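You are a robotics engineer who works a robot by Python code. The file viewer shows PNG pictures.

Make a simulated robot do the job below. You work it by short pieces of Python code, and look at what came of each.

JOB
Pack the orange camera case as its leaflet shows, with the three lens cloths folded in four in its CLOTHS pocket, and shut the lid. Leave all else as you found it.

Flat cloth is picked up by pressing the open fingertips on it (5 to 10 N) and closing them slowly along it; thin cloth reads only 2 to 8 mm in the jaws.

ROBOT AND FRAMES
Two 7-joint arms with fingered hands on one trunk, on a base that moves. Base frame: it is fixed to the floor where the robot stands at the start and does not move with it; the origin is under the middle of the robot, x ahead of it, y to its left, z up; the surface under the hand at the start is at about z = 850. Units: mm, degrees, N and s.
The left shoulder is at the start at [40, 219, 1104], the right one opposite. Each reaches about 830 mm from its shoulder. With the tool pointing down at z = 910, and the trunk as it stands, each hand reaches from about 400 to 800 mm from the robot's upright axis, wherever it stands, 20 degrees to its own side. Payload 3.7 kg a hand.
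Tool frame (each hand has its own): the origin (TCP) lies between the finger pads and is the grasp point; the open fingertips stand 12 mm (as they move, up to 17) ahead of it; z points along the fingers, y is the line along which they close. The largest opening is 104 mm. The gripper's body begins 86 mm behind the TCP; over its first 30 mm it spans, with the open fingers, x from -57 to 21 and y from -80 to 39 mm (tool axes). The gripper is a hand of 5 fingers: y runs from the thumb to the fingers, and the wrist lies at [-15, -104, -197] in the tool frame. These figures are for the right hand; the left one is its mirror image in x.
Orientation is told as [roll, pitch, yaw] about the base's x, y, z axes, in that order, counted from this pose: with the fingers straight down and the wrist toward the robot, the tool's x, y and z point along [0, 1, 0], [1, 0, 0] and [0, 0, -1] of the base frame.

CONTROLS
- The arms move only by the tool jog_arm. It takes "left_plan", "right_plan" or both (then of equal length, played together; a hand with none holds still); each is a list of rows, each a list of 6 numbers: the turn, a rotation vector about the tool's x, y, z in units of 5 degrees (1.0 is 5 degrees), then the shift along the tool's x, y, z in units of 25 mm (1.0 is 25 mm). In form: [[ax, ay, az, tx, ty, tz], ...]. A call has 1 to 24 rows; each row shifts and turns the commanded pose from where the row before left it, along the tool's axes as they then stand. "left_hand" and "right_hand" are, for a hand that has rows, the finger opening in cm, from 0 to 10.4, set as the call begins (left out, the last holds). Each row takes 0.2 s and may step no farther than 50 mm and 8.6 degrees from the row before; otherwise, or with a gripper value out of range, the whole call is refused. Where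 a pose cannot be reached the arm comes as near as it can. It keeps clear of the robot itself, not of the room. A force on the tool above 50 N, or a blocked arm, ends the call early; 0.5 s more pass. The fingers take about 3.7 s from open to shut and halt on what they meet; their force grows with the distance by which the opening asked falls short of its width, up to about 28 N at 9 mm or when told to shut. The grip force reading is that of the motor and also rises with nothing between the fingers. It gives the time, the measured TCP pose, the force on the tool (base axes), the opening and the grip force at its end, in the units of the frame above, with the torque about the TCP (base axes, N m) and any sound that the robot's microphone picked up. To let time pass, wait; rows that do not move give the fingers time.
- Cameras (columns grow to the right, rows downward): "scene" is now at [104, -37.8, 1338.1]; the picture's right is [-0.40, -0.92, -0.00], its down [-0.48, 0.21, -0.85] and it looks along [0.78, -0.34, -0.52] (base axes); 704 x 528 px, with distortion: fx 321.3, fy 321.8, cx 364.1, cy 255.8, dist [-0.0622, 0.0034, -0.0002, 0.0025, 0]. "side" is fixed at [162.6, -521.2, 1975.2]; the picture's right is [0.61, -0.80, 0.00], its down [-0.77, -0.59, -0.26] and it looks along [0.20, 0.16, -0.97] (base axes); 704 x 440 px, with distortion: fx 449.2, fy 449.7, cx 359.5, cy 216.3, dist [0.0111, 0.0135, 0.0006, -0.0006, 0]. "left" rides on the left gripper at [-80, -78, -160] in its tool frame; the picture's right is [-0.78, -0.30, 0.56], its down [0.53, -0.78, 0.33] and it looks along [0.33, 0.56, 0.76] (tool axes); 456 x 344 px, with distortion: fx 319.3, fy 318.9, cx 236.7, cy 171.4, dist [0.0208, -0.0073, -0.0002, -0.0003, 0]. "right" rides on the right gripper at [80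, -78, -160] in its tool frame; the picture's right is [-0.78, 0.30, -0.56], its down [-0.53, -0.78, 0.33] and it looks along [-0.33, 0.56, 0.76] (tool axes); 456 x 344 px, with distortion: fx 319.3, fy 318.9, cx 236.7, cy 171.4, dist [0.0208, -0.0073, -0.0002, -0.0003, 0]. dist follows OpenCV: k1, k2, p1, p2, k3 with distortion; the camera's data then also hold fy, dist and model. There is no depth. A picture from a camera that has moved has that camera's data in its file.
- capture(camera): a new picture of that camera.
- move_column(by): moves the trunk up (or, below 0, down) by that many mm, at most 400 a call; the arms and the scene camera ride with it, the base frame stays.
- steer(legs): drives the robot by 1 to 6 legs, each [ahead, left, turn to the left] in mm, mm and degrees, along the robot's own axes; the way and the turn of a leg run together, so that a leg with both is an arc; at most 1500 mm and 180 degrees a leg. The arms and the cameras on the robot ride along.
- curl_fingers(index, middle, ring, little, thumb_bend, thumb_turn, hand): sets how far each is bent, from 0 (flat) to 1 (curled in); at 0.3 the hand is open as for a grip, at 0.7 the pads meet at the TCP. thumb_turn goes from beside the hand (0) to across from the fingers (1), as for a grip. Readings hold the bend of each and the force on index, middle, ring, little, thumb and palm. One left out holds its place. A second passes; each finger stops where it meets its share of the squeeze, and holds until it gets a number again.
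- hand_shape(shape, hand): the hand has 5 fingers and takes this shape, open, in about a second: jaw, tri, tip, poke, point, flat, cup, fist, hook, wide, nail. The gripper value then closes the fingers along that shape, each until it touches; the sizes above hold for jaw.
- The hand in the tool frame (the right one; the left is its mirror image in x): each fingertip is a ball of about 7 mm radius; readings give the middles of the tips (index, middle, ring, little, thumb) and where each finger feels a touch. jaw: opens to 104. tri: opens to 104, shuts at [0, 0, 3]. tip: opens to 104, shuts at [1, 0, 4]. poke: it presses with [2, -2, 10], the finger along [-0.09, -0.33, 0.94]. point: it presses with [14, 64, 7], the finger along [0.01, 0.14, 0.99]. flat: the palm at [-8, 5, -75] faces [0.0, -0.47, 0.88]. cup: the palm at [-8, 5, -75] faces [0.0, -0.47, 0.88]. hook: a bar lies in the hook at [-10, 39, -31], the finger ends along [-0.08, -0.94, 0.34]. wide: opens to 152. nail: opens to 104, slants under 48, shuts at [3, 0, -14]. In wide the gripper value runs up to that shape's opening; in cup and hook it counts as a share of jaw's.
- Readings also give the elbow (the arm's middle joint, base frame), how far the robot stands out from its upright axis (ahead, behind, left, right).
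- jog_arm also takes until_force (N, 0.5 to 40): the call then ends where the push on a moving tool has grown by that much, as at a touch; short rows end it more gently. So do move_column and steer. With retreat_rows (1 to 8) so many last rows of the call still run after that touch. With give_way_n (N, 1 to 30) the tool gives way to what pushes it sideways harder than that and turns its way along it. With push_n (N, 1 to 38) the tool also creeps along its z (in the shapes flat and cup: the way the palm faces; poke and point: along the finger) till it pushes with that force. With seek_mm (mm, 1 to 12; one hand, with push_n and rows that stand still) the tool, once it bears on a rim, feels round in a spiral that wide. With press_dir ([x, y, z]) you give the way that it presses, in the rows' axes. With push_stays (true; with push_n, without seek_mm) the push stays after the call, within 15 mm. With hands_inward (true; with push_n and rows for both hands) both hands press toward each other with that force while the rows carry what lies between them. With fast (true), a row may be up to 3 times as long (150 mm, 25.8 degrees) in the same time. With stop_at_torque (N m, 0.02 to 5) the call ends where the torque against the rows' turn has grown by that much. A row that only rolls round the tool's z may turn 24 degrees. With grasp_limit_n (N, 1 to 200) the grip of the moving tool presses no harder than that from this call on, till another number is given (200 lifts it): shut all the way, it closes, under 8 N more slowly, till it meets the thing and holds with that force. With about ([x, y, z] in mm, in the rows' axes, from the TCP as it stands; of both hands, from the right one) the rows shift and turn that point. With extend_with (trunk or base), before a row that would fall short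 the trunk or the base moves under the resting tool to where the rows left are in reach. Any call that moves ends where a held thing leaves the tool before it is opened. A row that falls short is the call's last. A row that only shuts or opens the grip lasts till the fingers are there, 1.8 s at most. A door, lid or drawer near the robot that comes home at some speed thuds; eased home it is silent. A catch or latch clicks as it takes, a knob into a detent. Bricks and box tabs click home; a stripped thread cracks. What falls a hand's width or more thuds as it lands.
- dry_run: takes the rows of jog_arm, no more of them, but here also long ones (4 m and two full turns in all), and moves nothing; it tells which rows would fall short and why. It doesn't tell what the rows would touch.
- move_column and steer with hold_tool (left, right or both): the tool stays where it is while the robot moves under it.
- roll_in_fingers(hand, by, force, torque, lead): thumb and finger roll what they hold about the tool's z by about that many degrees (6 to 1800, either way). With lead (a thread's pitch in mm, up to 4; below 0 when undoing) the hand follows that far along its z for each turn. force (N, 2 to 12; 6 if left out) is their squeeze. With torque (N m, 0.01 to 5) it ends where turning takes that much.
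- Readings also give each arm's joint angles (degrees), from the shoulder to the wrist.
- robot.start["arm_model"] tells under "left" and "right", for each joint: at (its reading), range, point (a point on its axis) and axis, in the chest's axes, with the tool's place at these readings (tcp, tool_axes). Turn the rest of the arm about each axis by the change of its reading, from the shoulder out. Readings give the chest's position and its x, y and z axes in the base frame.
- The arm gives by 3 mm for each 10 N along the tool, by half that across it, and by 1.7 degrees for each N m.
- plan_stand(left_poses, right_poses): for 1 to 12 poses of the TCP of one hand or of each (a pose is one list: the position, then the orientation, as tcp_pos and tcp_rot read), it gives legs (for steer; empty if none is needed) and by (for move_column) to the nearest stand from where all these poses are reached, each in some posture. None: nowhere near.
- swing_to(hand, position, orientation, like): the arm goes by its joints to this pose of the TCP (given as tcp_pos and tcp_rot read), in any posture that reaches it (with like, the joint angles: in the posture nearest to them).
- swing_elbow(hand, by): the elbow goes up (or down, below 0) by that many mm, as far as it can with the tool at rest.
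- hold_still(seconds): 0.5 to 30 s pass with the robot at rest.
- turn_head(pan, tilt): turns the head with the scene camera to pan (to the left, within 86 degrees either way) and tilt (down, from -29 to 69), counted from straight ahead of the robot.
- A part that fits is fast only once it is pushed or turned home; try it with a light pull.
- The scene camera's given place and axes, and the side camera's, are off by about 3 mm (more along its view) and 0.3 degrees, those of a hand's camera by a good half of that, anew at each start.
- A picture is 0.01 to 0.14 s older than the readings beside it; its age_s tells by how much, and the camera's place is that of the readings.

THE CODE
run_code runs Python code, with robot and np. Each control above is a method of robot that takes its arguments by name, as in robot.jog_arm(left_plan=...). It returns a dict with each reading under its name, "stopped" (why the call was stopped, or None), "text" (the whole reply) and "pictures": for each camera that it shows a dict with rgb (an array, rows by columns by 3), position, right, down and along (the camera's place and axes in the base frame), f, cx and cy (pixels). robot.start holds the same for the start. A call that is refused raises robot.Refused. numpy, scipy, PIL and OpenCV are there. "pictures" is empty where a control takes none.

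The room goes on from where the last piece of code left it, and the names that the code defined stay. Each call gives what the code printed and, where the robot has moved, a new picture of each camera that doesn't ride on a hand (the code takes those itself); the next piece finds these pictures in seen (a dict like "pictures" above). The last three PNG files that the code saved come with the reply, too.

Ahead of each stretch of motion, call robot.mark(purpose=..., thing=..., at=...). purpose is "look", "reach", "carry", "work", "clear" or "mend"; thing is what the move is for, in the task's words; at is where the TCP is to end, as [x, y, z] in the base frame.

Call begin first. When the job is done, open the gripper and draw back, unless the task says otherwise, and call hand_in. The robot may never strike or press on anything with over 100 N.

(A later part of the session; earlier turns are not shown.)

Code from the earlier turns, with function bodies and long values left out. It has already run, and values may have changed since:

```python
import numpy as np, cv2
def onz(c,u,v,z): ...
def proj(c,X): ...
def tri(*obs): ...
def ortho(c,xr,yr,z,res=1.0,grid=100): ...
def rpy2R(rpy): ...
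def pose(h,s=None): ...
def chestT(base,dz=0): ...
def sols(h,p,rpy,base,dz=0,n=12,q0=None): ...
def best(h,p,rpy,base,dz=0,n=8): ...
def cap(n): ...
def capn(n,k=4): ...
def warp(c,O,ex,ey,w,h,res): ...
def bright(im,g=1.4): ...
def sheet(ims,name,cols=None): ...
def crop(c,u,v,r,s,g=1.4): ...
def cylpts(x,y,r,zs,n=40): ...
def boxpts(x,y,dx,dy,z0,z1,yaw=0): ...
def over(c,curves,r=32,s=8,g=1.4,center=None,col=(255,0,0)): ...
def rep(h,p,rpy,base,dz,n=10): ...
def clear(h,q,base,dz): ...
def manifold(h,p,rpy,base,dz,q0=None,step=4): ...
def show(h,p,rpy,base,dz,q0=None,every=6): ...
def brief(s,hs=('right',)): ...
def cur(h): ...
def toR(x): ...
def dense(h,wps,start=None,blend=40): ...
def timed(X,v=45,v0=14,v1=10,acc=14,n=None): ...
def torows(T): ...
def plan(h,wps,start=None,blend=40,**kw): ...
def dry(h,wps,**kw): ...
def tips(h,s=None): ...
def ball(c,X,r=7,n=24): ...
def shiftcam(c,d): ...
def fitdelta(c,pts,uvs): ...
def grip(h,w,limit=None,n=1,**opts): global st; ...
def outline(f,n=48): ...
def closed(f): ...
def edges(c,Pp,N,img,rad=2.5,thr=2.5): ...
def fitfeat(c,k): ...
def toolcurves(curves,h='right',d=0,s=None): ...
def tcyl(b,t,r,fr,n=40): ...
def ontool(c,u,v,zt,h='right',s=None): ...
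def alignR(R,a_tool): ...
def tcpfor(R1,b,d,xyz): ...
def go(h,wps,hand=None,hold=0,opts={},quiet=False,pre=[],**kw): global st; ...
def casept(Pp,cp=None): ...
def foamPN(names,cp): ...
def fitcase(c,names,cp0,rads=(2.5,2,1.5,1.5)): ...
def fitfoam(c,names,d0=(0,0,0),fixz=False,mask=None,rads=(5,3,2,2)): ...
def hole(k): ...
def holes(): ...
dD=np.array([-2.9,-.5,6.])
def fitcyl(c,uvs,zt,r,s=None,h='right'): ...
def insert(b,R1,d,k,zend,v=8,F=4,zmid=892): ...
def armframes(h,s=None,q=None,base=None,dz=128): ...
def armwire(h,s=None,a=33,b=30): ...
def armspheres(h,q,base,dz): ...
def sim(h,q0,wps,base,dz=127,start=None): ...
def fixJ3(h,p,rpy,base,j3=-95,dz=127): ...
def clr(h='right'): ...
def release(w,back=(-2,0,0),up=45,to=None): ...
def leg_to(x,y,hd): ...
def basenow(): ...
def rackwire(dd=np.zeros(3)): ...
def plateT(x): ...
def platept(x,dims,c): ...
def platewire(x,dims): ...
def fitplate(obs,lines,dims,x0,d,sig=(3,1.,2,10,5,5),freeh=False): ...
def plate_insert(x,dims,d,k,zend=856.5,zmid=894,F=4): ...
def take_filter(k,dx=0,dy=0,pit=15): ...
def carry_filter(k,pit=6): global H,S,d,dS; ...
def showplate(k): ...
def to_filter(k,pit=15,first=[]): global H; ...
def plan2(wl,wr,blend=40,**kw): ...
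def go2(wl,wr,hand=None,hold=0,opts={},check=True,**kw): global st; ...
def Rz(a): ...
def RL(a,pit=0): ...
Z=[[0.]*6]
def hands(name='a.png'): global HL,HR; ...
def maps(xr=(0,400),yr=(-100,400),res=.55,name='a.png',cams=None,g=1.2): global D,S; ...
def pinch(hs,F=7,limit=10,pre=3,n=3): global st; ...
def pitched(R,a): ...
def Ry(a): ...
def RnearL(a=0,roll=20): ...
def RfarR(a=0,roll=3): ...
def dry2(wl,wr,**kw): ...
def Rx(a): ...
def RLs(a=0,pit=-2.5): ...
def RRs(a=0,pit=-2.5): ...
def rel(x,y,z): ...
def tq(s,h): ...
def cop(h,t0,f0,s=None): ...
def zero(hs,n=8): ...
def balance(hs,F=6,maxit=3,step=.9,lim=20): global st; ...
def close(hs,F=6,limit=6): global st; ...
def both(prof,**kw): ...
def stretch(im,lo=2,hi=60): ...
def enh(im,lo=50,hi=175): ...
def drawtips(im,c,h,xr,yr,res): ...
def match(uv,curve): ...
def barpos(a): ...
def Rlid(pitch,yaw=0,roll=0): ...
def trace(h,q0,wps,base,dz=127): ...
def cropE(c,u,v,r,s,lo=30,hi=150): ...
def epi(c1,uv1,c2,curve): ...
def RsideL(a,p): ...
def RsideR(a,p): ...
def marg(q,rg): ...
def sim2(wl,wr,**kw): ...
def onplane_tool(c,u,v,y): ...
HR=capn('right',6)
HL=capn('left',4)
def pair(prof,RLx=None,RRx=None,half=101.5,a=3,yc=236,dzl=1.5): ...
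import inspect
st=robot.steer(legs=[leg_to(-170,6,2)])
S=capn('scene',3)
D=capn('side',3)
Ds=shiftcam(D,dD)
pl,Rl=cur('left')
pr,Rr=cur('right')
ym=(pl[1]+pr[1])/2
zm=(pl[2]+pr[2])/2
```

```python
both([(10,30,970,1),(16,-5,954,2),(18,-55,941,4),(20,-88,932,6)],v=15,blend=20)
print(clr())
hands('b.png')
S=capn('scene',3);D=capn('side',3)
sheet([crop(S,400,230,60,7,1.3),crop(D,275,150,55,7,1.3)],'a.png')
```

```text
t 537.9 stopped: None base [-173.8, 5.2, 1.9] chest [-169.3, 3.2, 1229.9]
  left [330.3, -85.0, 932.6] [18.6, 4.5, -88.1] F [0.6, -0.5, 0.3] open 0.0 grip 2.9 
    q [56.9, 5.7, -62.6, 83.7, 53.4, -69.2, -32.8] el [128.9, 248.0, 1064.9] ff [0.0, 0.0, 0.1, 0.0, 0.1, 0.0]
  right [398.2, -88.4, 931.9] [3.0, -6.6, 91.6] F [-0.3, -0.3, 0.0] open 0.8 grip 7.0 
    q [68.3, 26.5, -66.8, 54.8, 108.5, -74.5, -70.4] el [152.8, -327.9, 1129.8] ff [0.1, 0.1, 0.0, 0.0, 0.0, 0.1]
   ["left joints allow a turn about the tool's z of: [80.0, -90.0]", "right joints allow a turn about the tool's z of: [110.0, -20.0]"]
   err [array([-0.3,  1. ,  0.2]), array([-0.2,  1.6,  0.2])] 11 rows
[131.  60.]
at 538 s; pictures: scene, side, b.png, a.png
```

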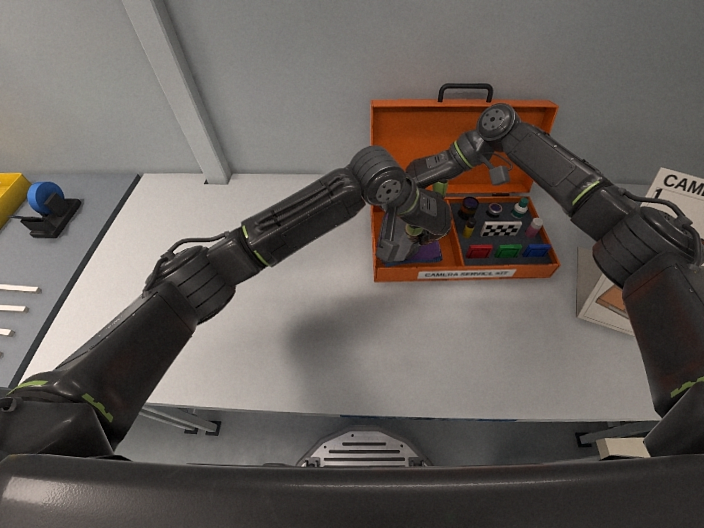

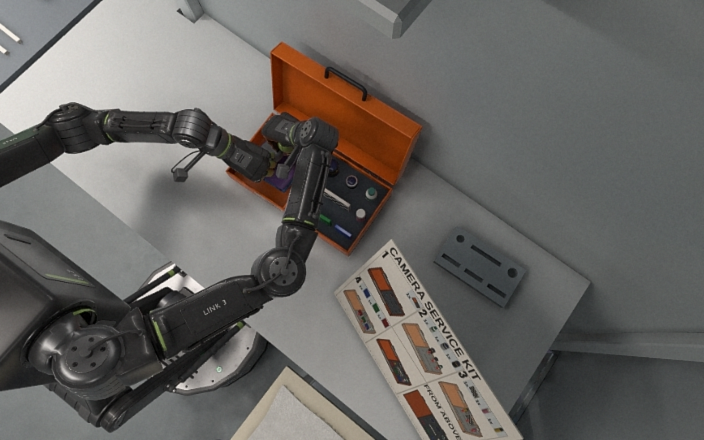

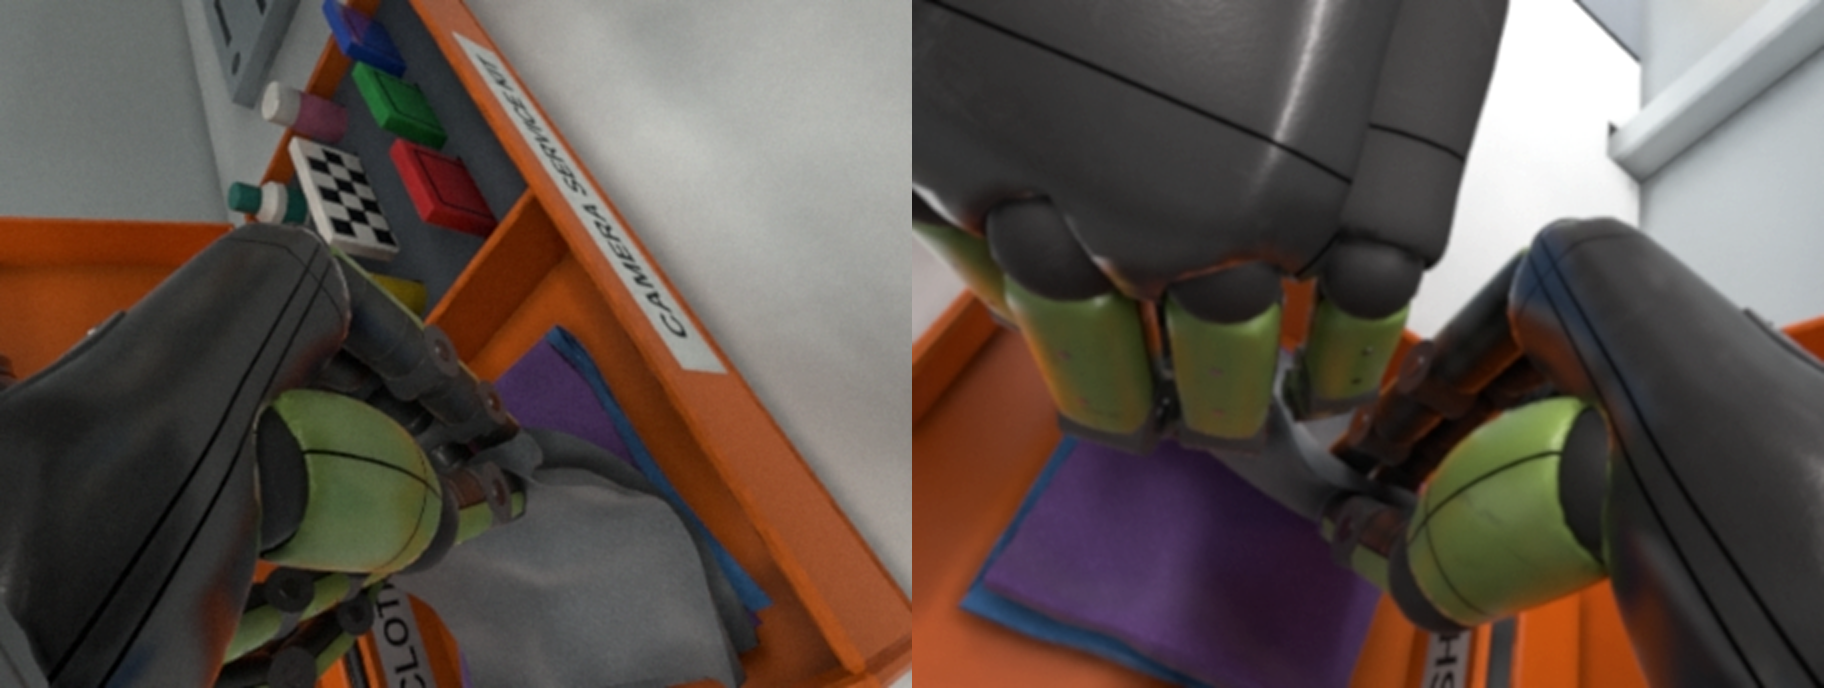

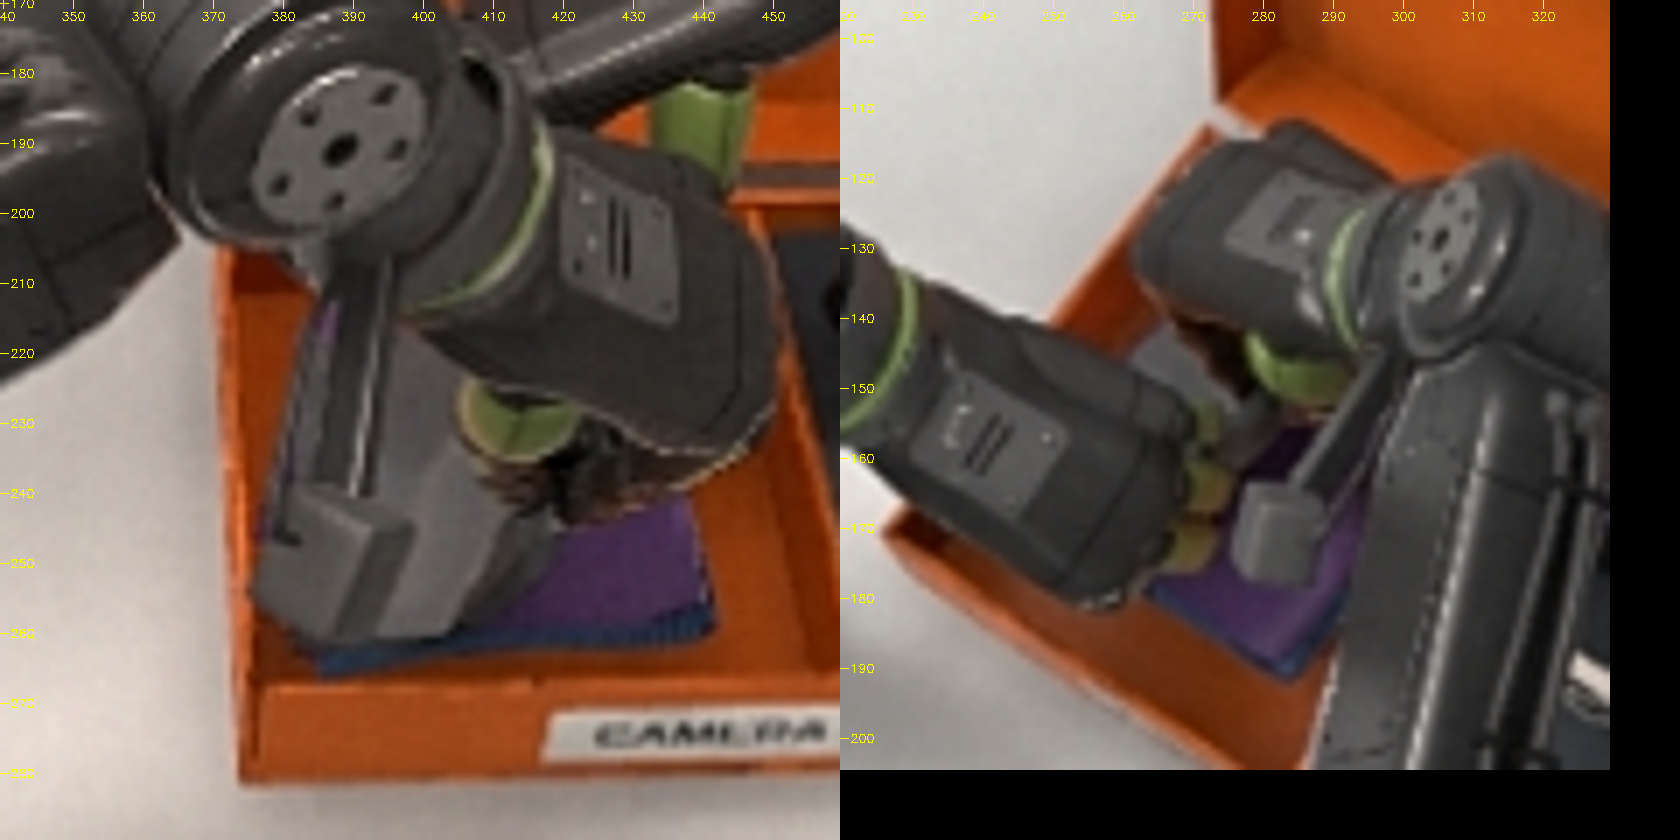

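```python
for uv in [(735,682),(755,645),(480,685),(455,635),(690,520),(770,605),(555,328)]:
    print(uv,onz(HL,uv[0]/2,uv[1]/2,873))
sheet([cropE(HL,290,270,85,6,10,150)],'a.png')
print(tips('left'),tips('right'))
```

```text
(735, 682) [325.8  -6.9 873. ]
(755, 645) [313.9 -13.9 873. ]
(480, 685) [440.  -35.9 873. ]
(455, 635) [446.  -58.1 873. ]
(690, 520) [313.2 -52.2 873. ]
(770, 605) [303.3 -21.8 873. ]
(555, 328) [ 326.1 -139.6  873. ]
[[325.8 -89.2 924.7]
 [342.5 -87.1 931.2]
 [356.9 -84.7 941. ]
 [368.1 -88.6 958.2]
 [332.4 -75.8 929.3]] [[ 392.   -88.9  928.7]
 [ 409.3  -88.9  927.6]
 [ 425.2  -86.5  930.9]
 [ 441.7  -87.2  941.6]
 [ 398.8 -104.4  928.3]]
at 538 s; pictures: a.png
```

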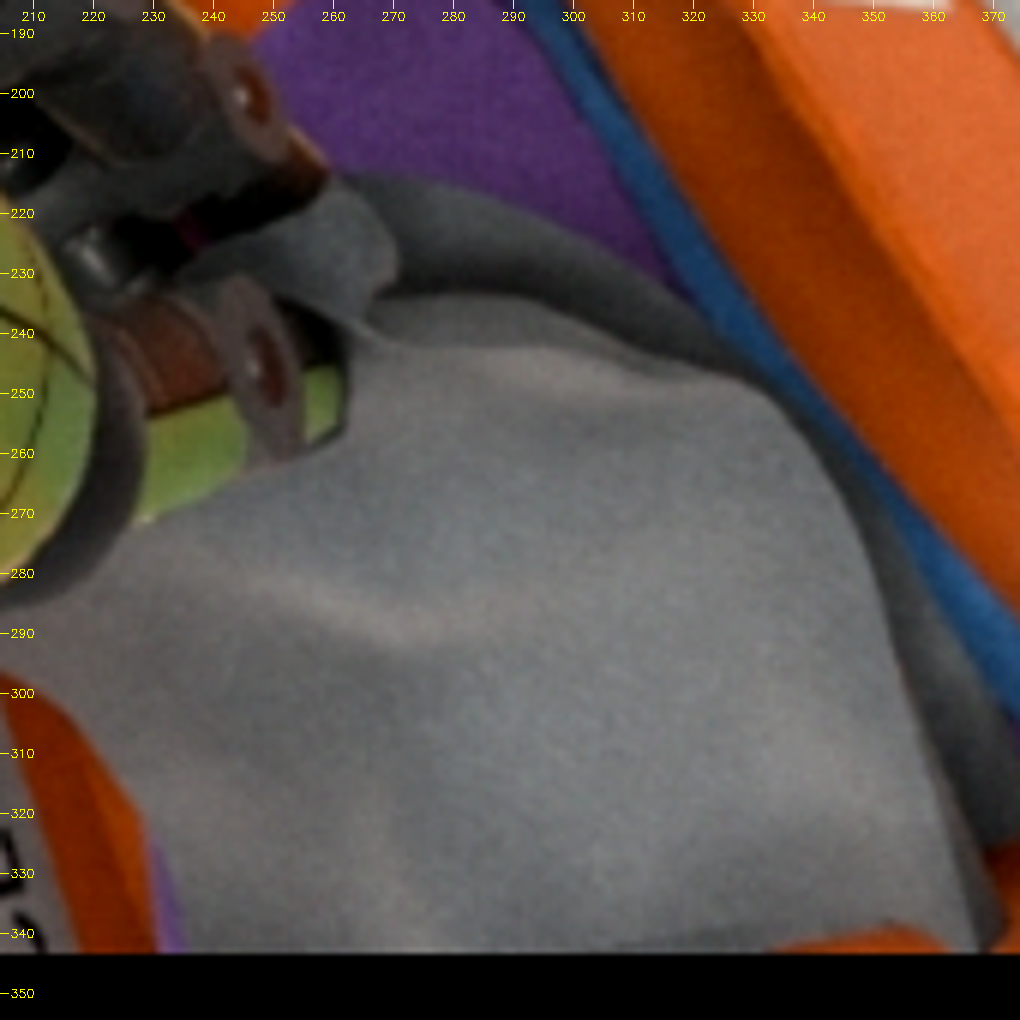

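```python
both([(22,-106,925,7),(23,-120,913,8),(24,-125,902,8),(24,-126,895,8)],v=10,blend=12)
print(clr())
hands('b.png')
S=capn('scene',3);D=capn('side',3)
sheet([crop(S,415,230,60,7,1.3),crop(D,280,155,55,7,1.3)],'a.png')
```

```text
t 539.6 stopped: None base [-173.8, 5.2, 1.9] chest [-169.2, 2.7, 1230.3]
  left [335.1, -124.3, 894.3] [18.4, 6.1, -88.2] F [0.4, -0.5, 0.1] open 0.0 grip 2.9 
    q [58.3, -1.0, -69.3, 72.4, 52.7, -62.5, -32.6] el [132.0, 210.9, 1071.1] ff [0.0, 0.0, 0.1, 0.0, 0.1, 0.0]
  right [402.7, -128.2, 893.9] [2.8, -8.8, 91.6] F [-0.5, -0.1, 0.5] open 0.8 grip 6.1 
    q [64.5, 27.1, -64.1, 46.7, 110.4, -76.2, -81.3] el [145.0, -331.7, 1114.0] ff [0.0, 0.0, 0.0, 0.0, 0.0, 0.0]
   ["left joints allow a turn about the tool's z of: [50.0, -80.0]", "right joints allow a turn about the tool's z of: [110.0, -20.0]"]
   err [array([ 0.5, -0.3, -1. ]), array([ 0.3, -0.2, -0.7])] 6 rows
[112.  49.]
at 540 s; pictures: scene, side, b.png, a.png
```

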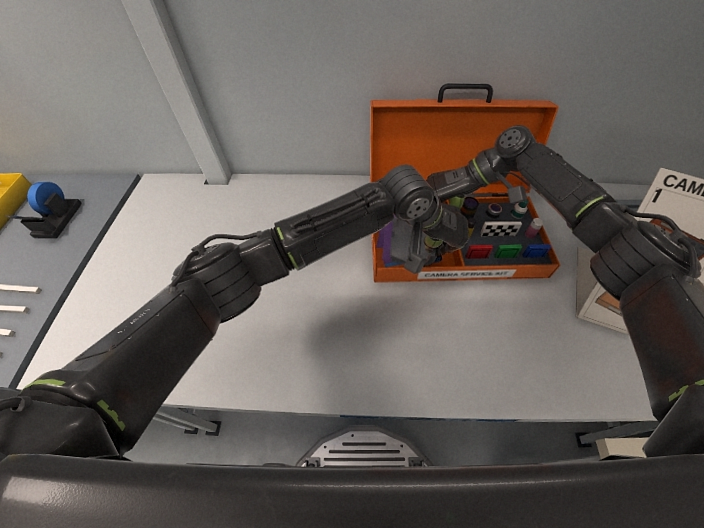

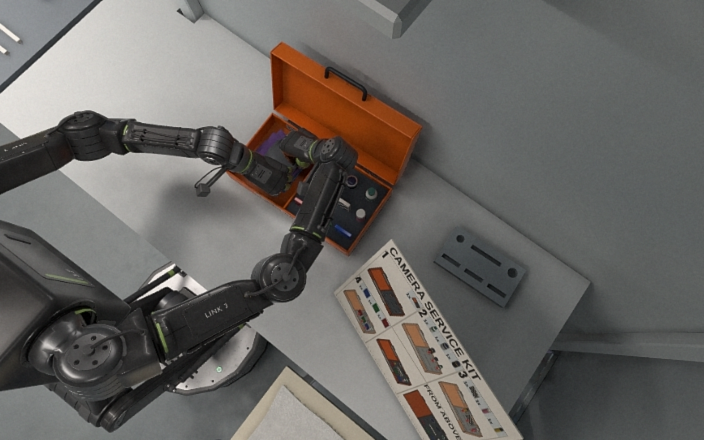

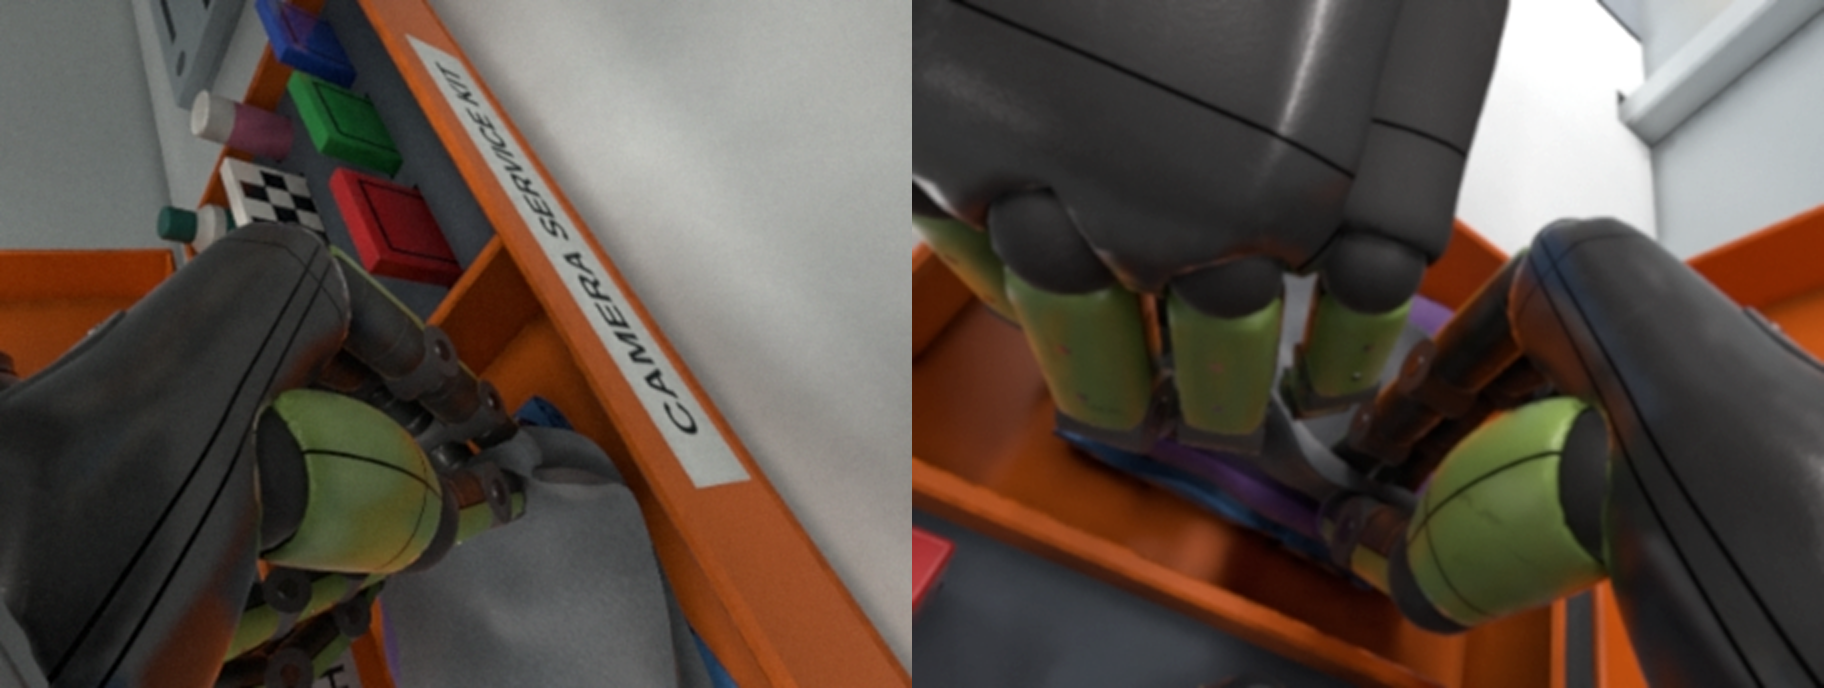

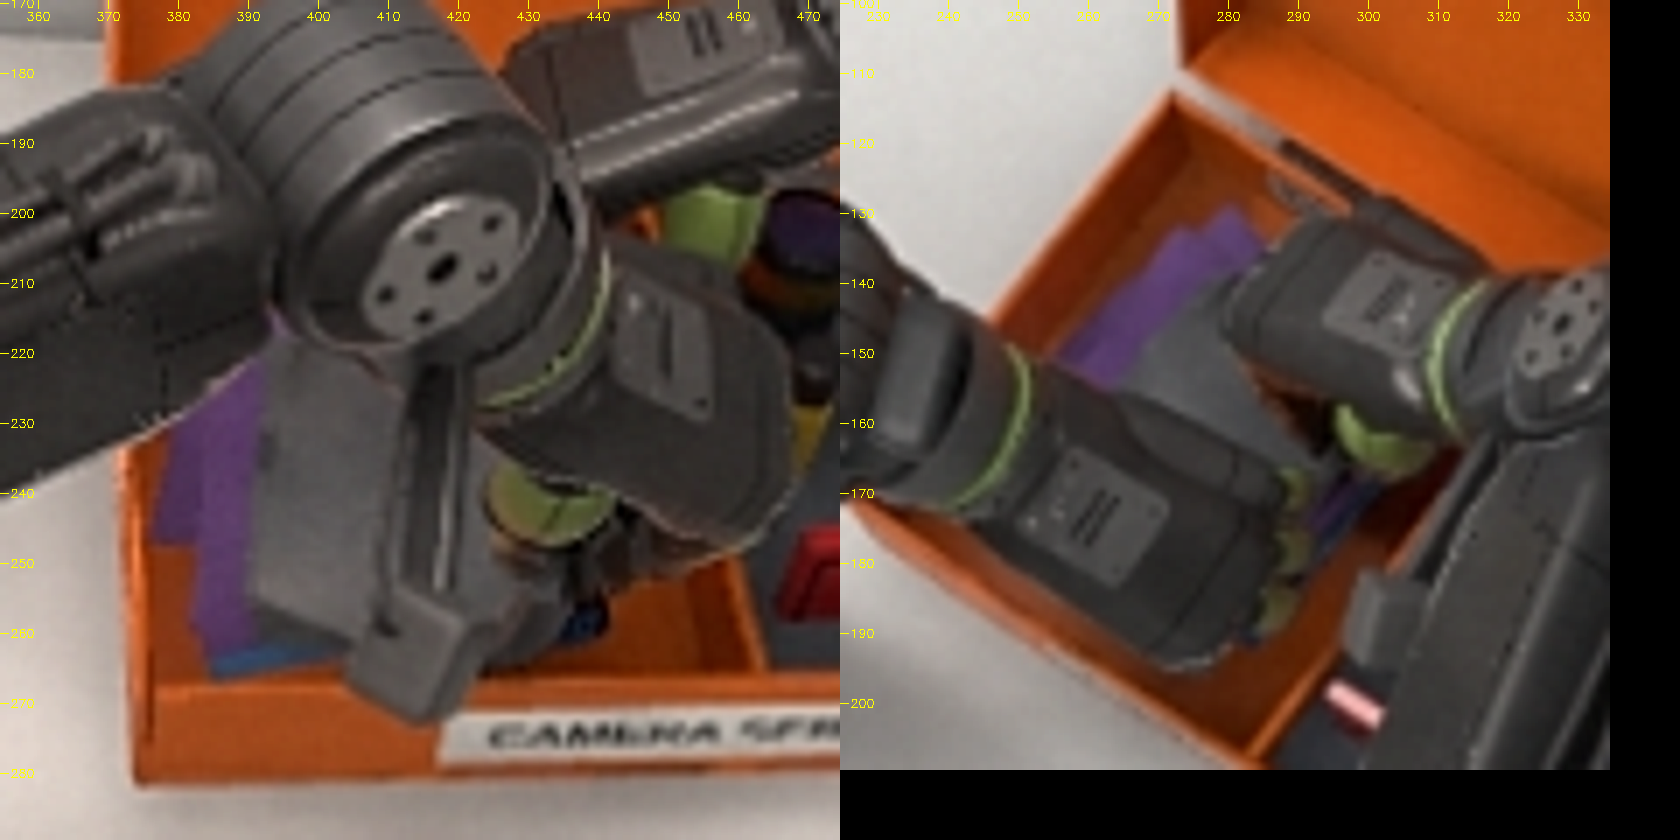

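```python
robot.mark(purpose='clear',thing='grey lens cloth',at=[402,-128,960])
print(Z)
st=robot.jog_arm(left_plan=Z*2,right_plan=Z*2,left_hand=2.2,right_hand=2.4);brief(st,('left','right'))
both([(24,-132,909,8),(23,-136,925,7),(22,-126,960,4)],v=15,blend=10)
hands('b.png')
S=capn('scene',3);D=capn('side',3)
sheet([crop(S,415,230,60,7,1.3),crop(D,280,155,55,7,1.3)],'a.png')
```

```text
[[0.0, 0.0, 0.0, 0.0, 0.0, 0.0]]
t 540.9 stopped: None base [-173.8, 5.2, 1.9] chest [-169.3, 2.6, 1230.3]
  left [334.6, -124.2, 894.5] [18.4, 6.1, -88.2] F [0.0, 0.0, 0.2] open 20.4 grip 0.0 
    q [58.3, -0.9, -69.2, 72.5, 52.7, -62.6, -32.5] el [132.0, 211.0, 1070.0] ff [0.1, 0.0, 0.0, 0.0, 0.1, 0.0]
  right [402.7, -128.3, 894.2] [2.7, -8.8, 91.6] F [0.1, -0.3, 0.7] open 23.6 grip 0.1 
    q [64.5, 27.1, -64.1, 46.8, 110.3, -76.2, -81.3] el [145.0, -331.7, 1114.0] ff [0.1, 0.1, 0.0, 0.0, 0.0, 0.1]
   ["left joints allow a turn about the tool's z of: [50.0, -80.0]", "right joints allow a turn about the tool's z of: [110.0, -20.0]"]
t 542.4 stopped: None base [-173.8, 5.2, 1.9] chest [-169.1, 3.2, 1229.8]
  left [332.8, -123.6, 960.2] [18.4, 2.5, -88.2] F [0.0, -0.2, 0.1] open 20.8 grip 0.1 
    q [64.7, 2.2, -68.8, 79.5, 58.7, -64.7, -27.7] el [149.0, 229.0, 1101.1] ff [0.1, 0.1, 0.1, 0.0, 0.0, 0.0]
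  right [400.2, -128.6, 959.1] [2.7, -4.8, 92.0] F [-0.2, -0.1, 0.3] open 23.6 grip 0.0 
    q [71.4, 30.7, -67.1, 56.1, 109.5, -78.7, -70.8] el [149.8, -348.9, 1148.1] ff [0.1, 0.0, 0.0, 0.1, 0.0, 0.0]
   ["left joints allow a turn about the tool's z of: [60.0, -100.0]", "right joints allow a turn about the tool's z of: [110.0, -30.0]"]
   err [array([ 0.2,  0.4, -0.1]), array([-0.2, -0.6, -0.6])] 5 rows
at 542 s; pictures: scene, side, b.png, a.png
```

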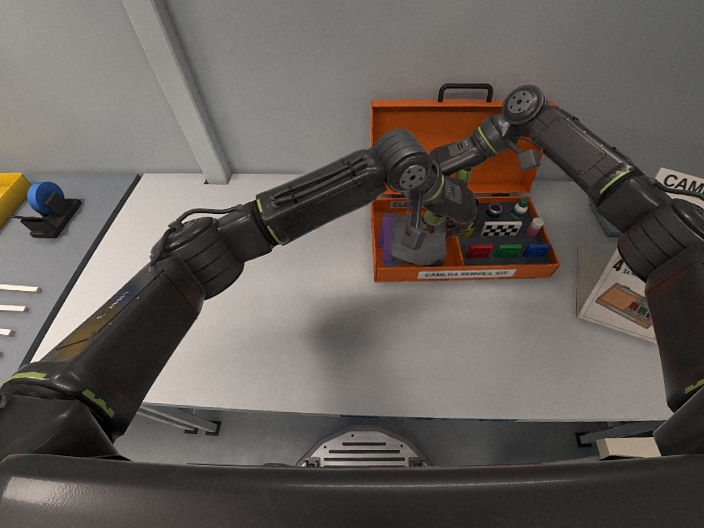

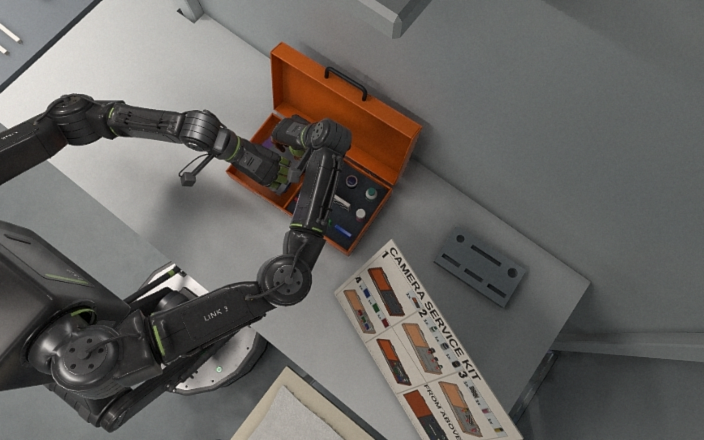

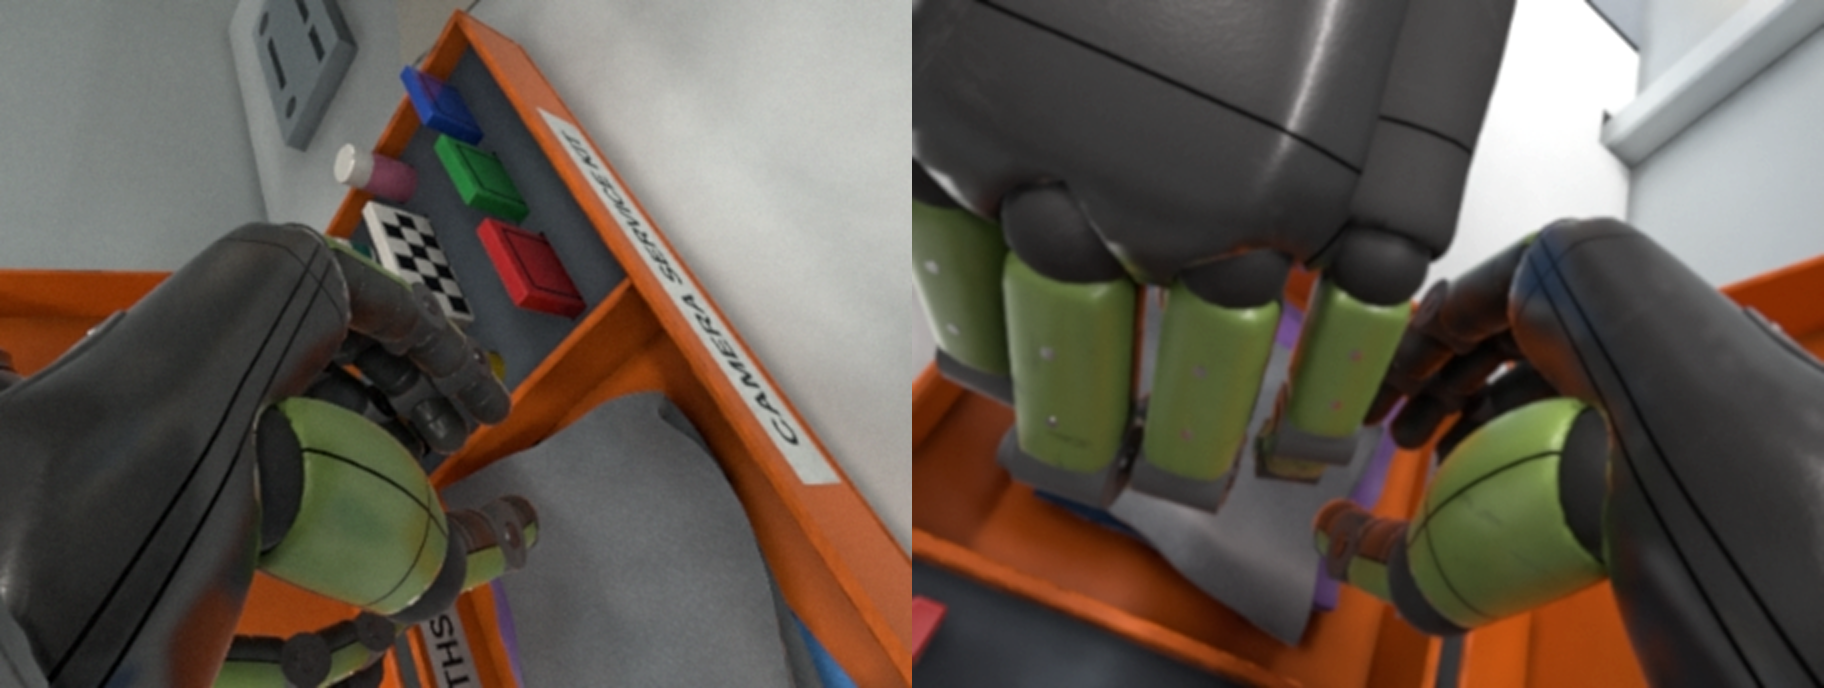

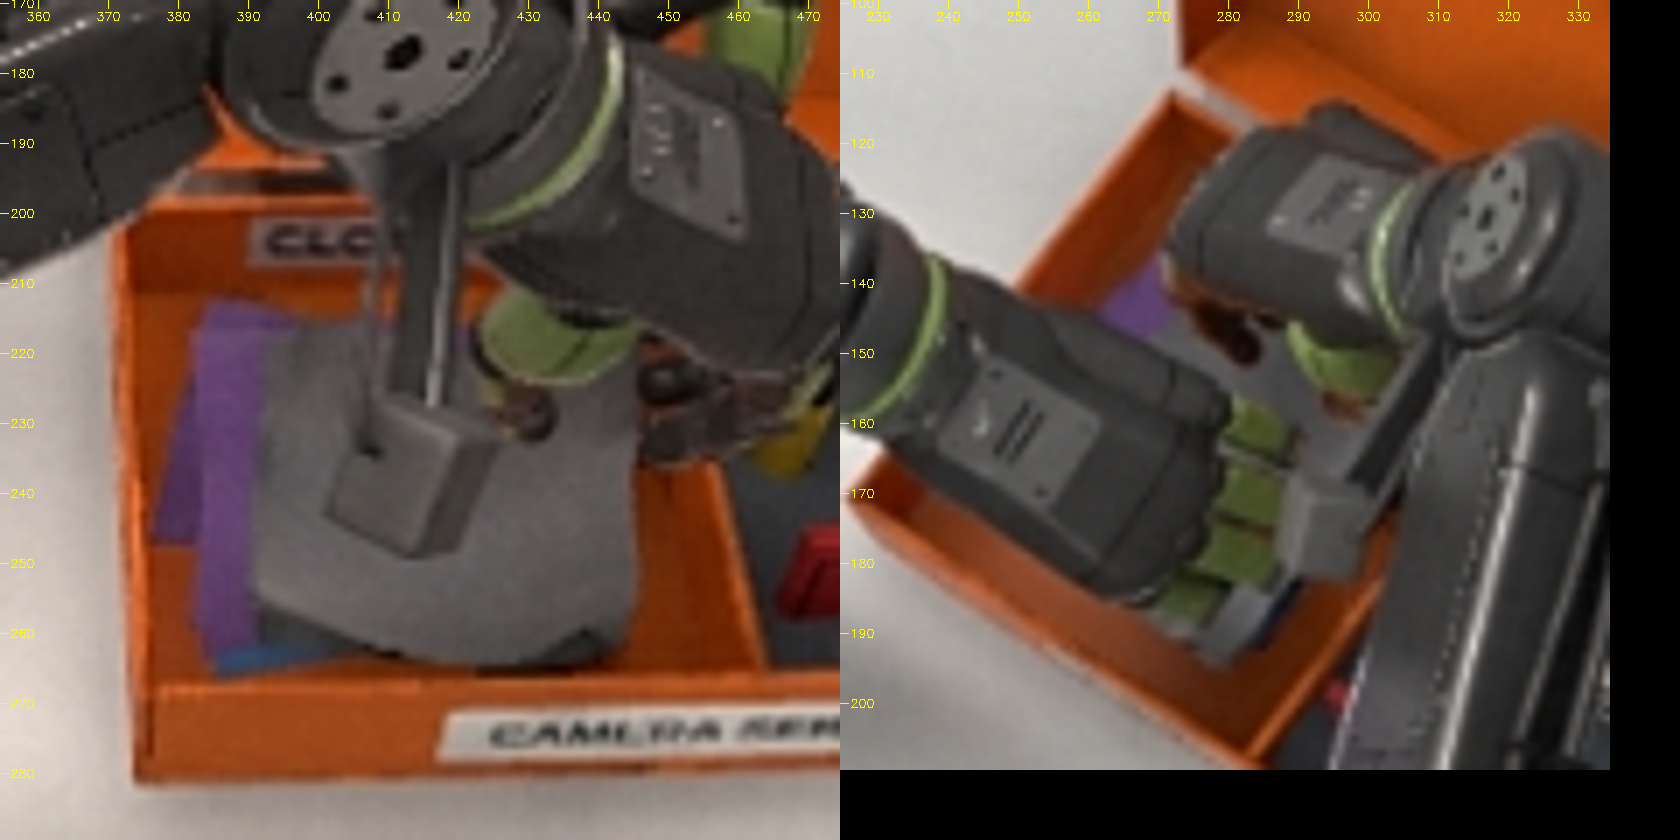

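```python
pl,Rl=cur('left');pr,Rr=cur('right')
wl=[((312,-60,985),Rl),((250,140,1000),rpy2R((10,0,-65)))]
wr=[((400,-150,1020),Rz(-8)@Rr),((420,-172,1095),Rlid(10,45))]
sim2(wl,wr,v=30,blend=40)
T=plan2(wl,wr,v=30,blend=40);rows={h:torows(T[h]) for h in T};print(len(rows['left']))
print(robot.dry_run(left_plan=rows['left'],right_plan=rows['right'])['text'])
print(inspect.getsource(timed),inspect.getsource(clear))
```

```text
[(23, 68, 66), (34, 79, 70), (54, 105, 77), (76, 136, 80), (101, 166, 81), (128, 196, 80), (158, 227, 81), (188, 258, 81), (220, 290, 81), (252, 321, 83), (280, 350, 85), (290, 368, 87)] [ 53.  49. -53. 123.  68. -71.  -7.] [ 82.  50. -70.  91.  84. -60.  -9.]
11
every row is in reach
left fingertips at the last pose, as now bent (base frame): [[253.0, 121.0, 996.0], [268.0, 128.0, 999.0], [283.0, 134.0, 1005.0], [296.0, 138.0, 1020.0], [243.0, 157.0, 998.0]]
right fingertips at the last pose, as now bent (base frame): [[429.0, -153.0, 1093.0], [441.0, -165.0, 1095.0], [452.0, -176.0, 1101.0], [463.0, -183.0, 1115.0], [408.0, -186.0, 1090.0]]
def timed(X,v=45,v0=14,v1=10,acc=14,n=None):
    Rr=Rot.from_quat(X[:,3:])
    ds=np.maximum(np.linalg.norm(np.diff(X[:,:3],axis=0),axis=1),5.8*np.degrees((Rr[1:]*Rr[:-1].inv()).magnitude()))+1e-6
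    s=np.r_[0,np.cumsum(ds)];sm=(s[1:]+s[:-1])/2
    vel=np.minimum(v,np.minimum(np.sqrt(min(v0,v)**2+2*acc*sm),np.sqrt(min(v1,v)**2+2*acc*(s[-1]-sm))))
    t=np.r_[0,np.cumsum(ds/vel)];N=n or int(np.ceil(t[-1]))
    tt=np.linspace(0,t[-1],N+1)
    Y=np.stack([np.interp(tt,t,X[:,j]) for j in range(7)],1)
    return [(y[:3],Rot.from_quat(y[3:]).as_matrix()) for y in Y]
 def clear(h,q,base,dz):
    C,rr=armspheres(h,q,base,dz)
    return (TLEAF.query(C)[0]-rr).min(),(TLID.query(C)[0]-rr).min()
at 542 s; pictures: scene, side
```

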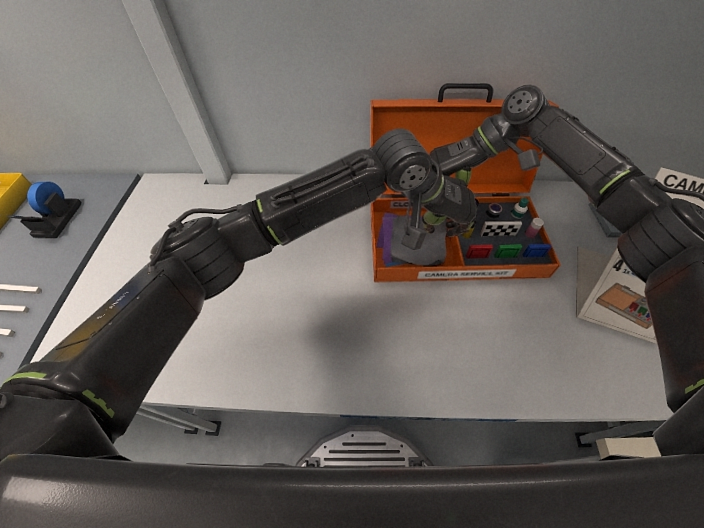

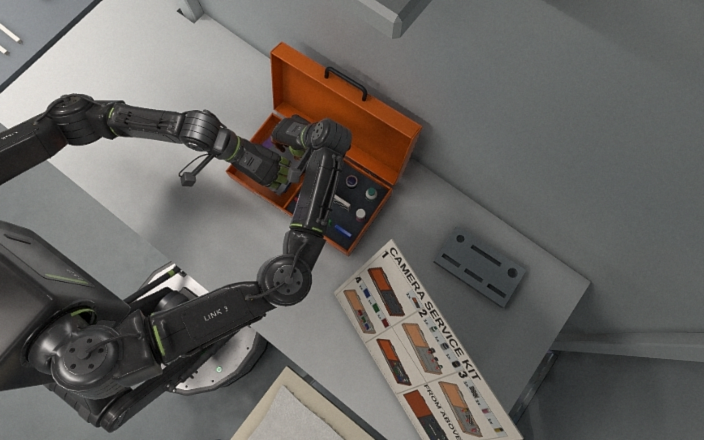

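```python
robot.mark(purpose='reach',thing="handle of the case's lid",at=[566,-178,1121])
go2(wl,wr,hand=(None,3.6),v=30,blend=40);print(clr())
hands('b.png')
S=capn('scene',4);D=capn('side',4)
sheet([crop(S,465,225,100,4.5,1.3),crop(D,315,175,95,4.7,1.3)],'a.png')
```

```text
t 545.2 stopped: None base [-173.8, 5.2, 1.9] chest [-169.9, 3.8, 1229.9]
  left [250.6, 140.7, 1000.7] [10.1, 0.0, -65.1] F [0.1, -0.1, 0.2] open 20.8 grip 0.0 
    q [52.8, 49.1, -51.6, 122.7, 68.3, -71.4, -7.9] el [31.8, 461.1, 1107.9] ff [0.0, 0.1, 0.0, 0.1, 0.0, 0.0]
  right [420.3, -171.4, 1095.3] [-6.7, -7.1, 48.6] F [-0.3, 0.4, 0.2] open 35.2 grip 0.0 
    q [81.7, 49.7, -68.6, 90.9, 84.1, -60.4, -8.9] el [101.0, -435.0, 1205.9] ff [0.0, 0.0, 0.0, 0.1, 0.1, 0.2]
   ["left joints allow a turn about the tool's z of: [190.0, -80.0]", "right joints allow a turn about the tool's z of: [200.0, -100.0]"]
   err [array([0.6, 0.7, 0.7]), array([0.3, 0.6, 0.3])] 11 rows
[170.  88.]
Traceback (most recent call last):
  File "code247", line 5, in <module>
    sheet([crop(S,465,225,100,4.5,1.3),crop(D,315,175,95,4.7,1.3)],'a.png')
           ~~~~^^^^^^^^^^^^^^^^^^^^^^^
  File "code11", line 11, in crop
    im=np.array(Image.fromarray(c['rgb']).crop((u-r,v-r,u+r,v+r)).resize((2*r*s,2*r*s),Image.BICUBIC))
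                ~~~~~~~~~~~~~~~~~~~~~~~~~~~~~~~~~~~~~~~~~~~~~~~~~~~~~~~~^^^^^^^^^^^^^^^^^^^^^^^^^^^^^
TypeError: 'float' object cannot be interpreted as an integer
at 545 s; pictures: scene, side, b.png
```

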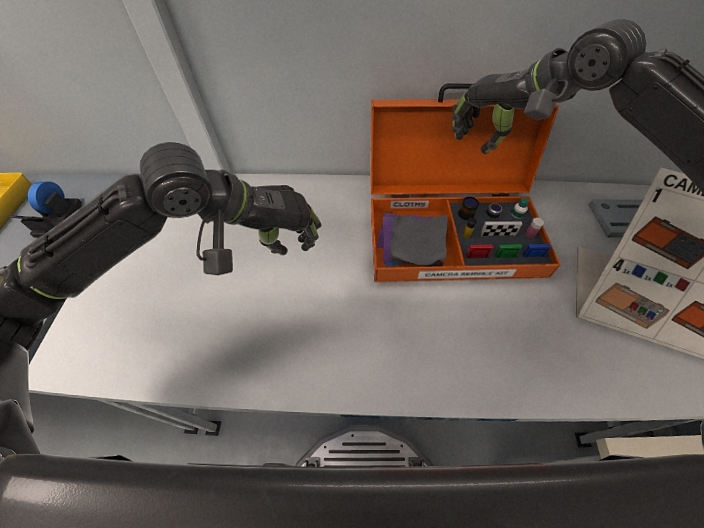

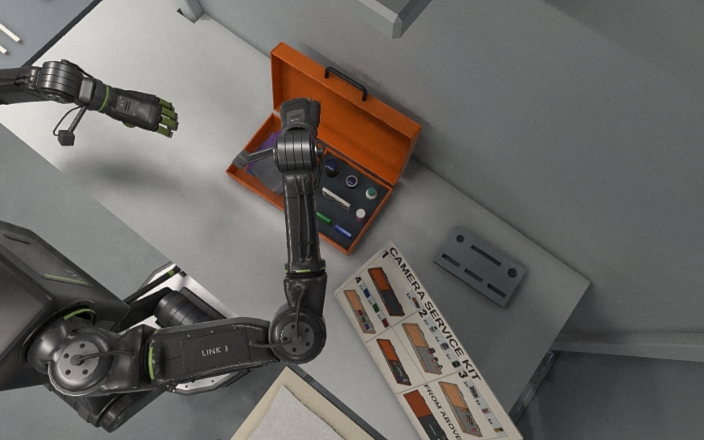

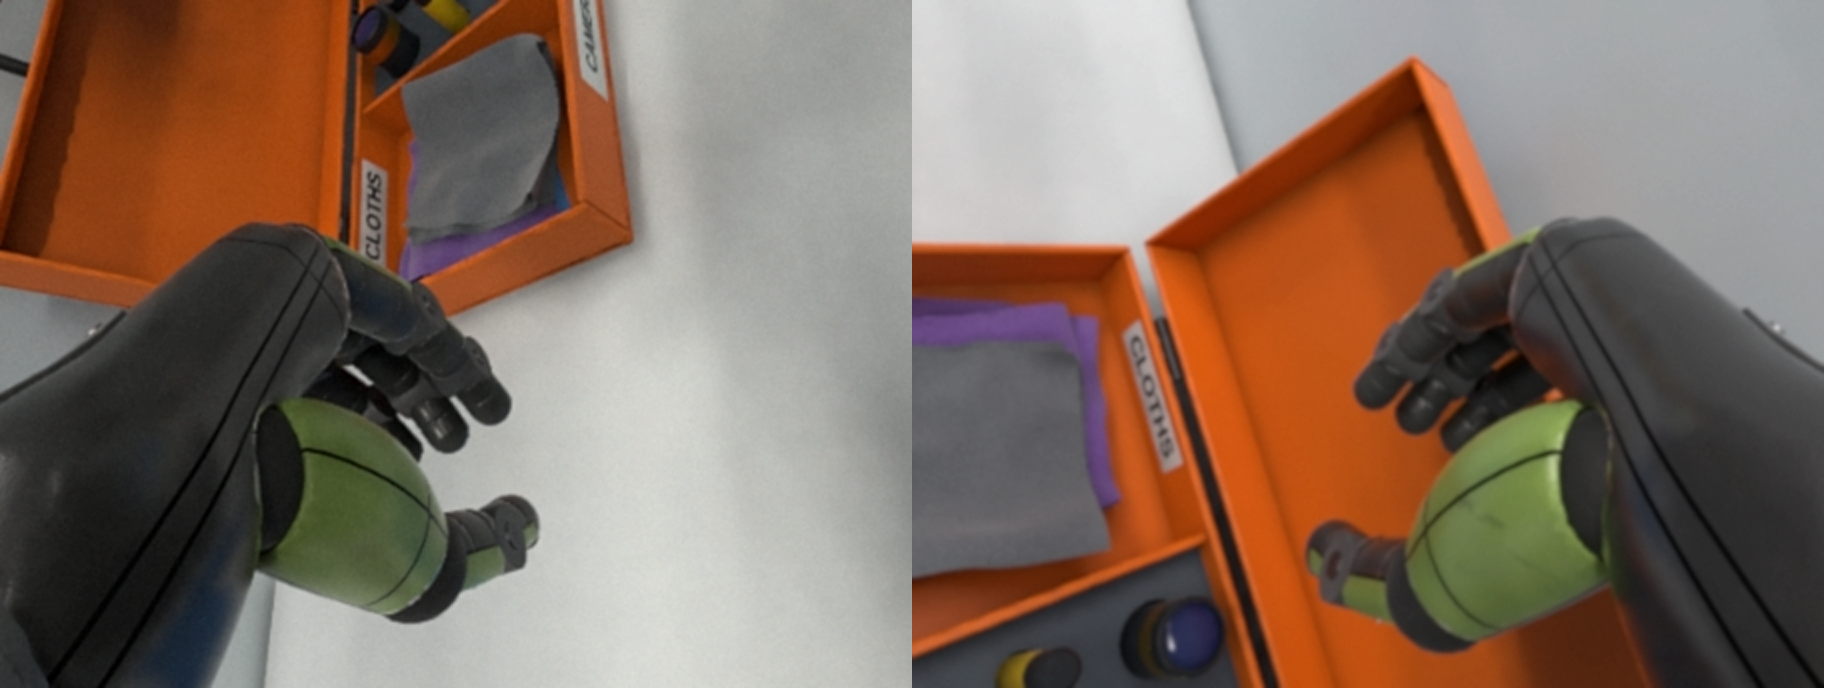

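```python
sheet([crop(S,415,235,45,10,1.4),crop(HL,235,75,70,6,1.6)],'a.png')
sheet([crop(S,500,230,60,8,1.4),crop(D,345,195,60,8,1.4)],'b.png')
sheet([bright(ortho(c,(270,500),(-200,30),875,.28,50),1.5) for c in (S,HL,HR)],'c.png')
```

```text
at 545 s; pictures: a.png, b.png
```

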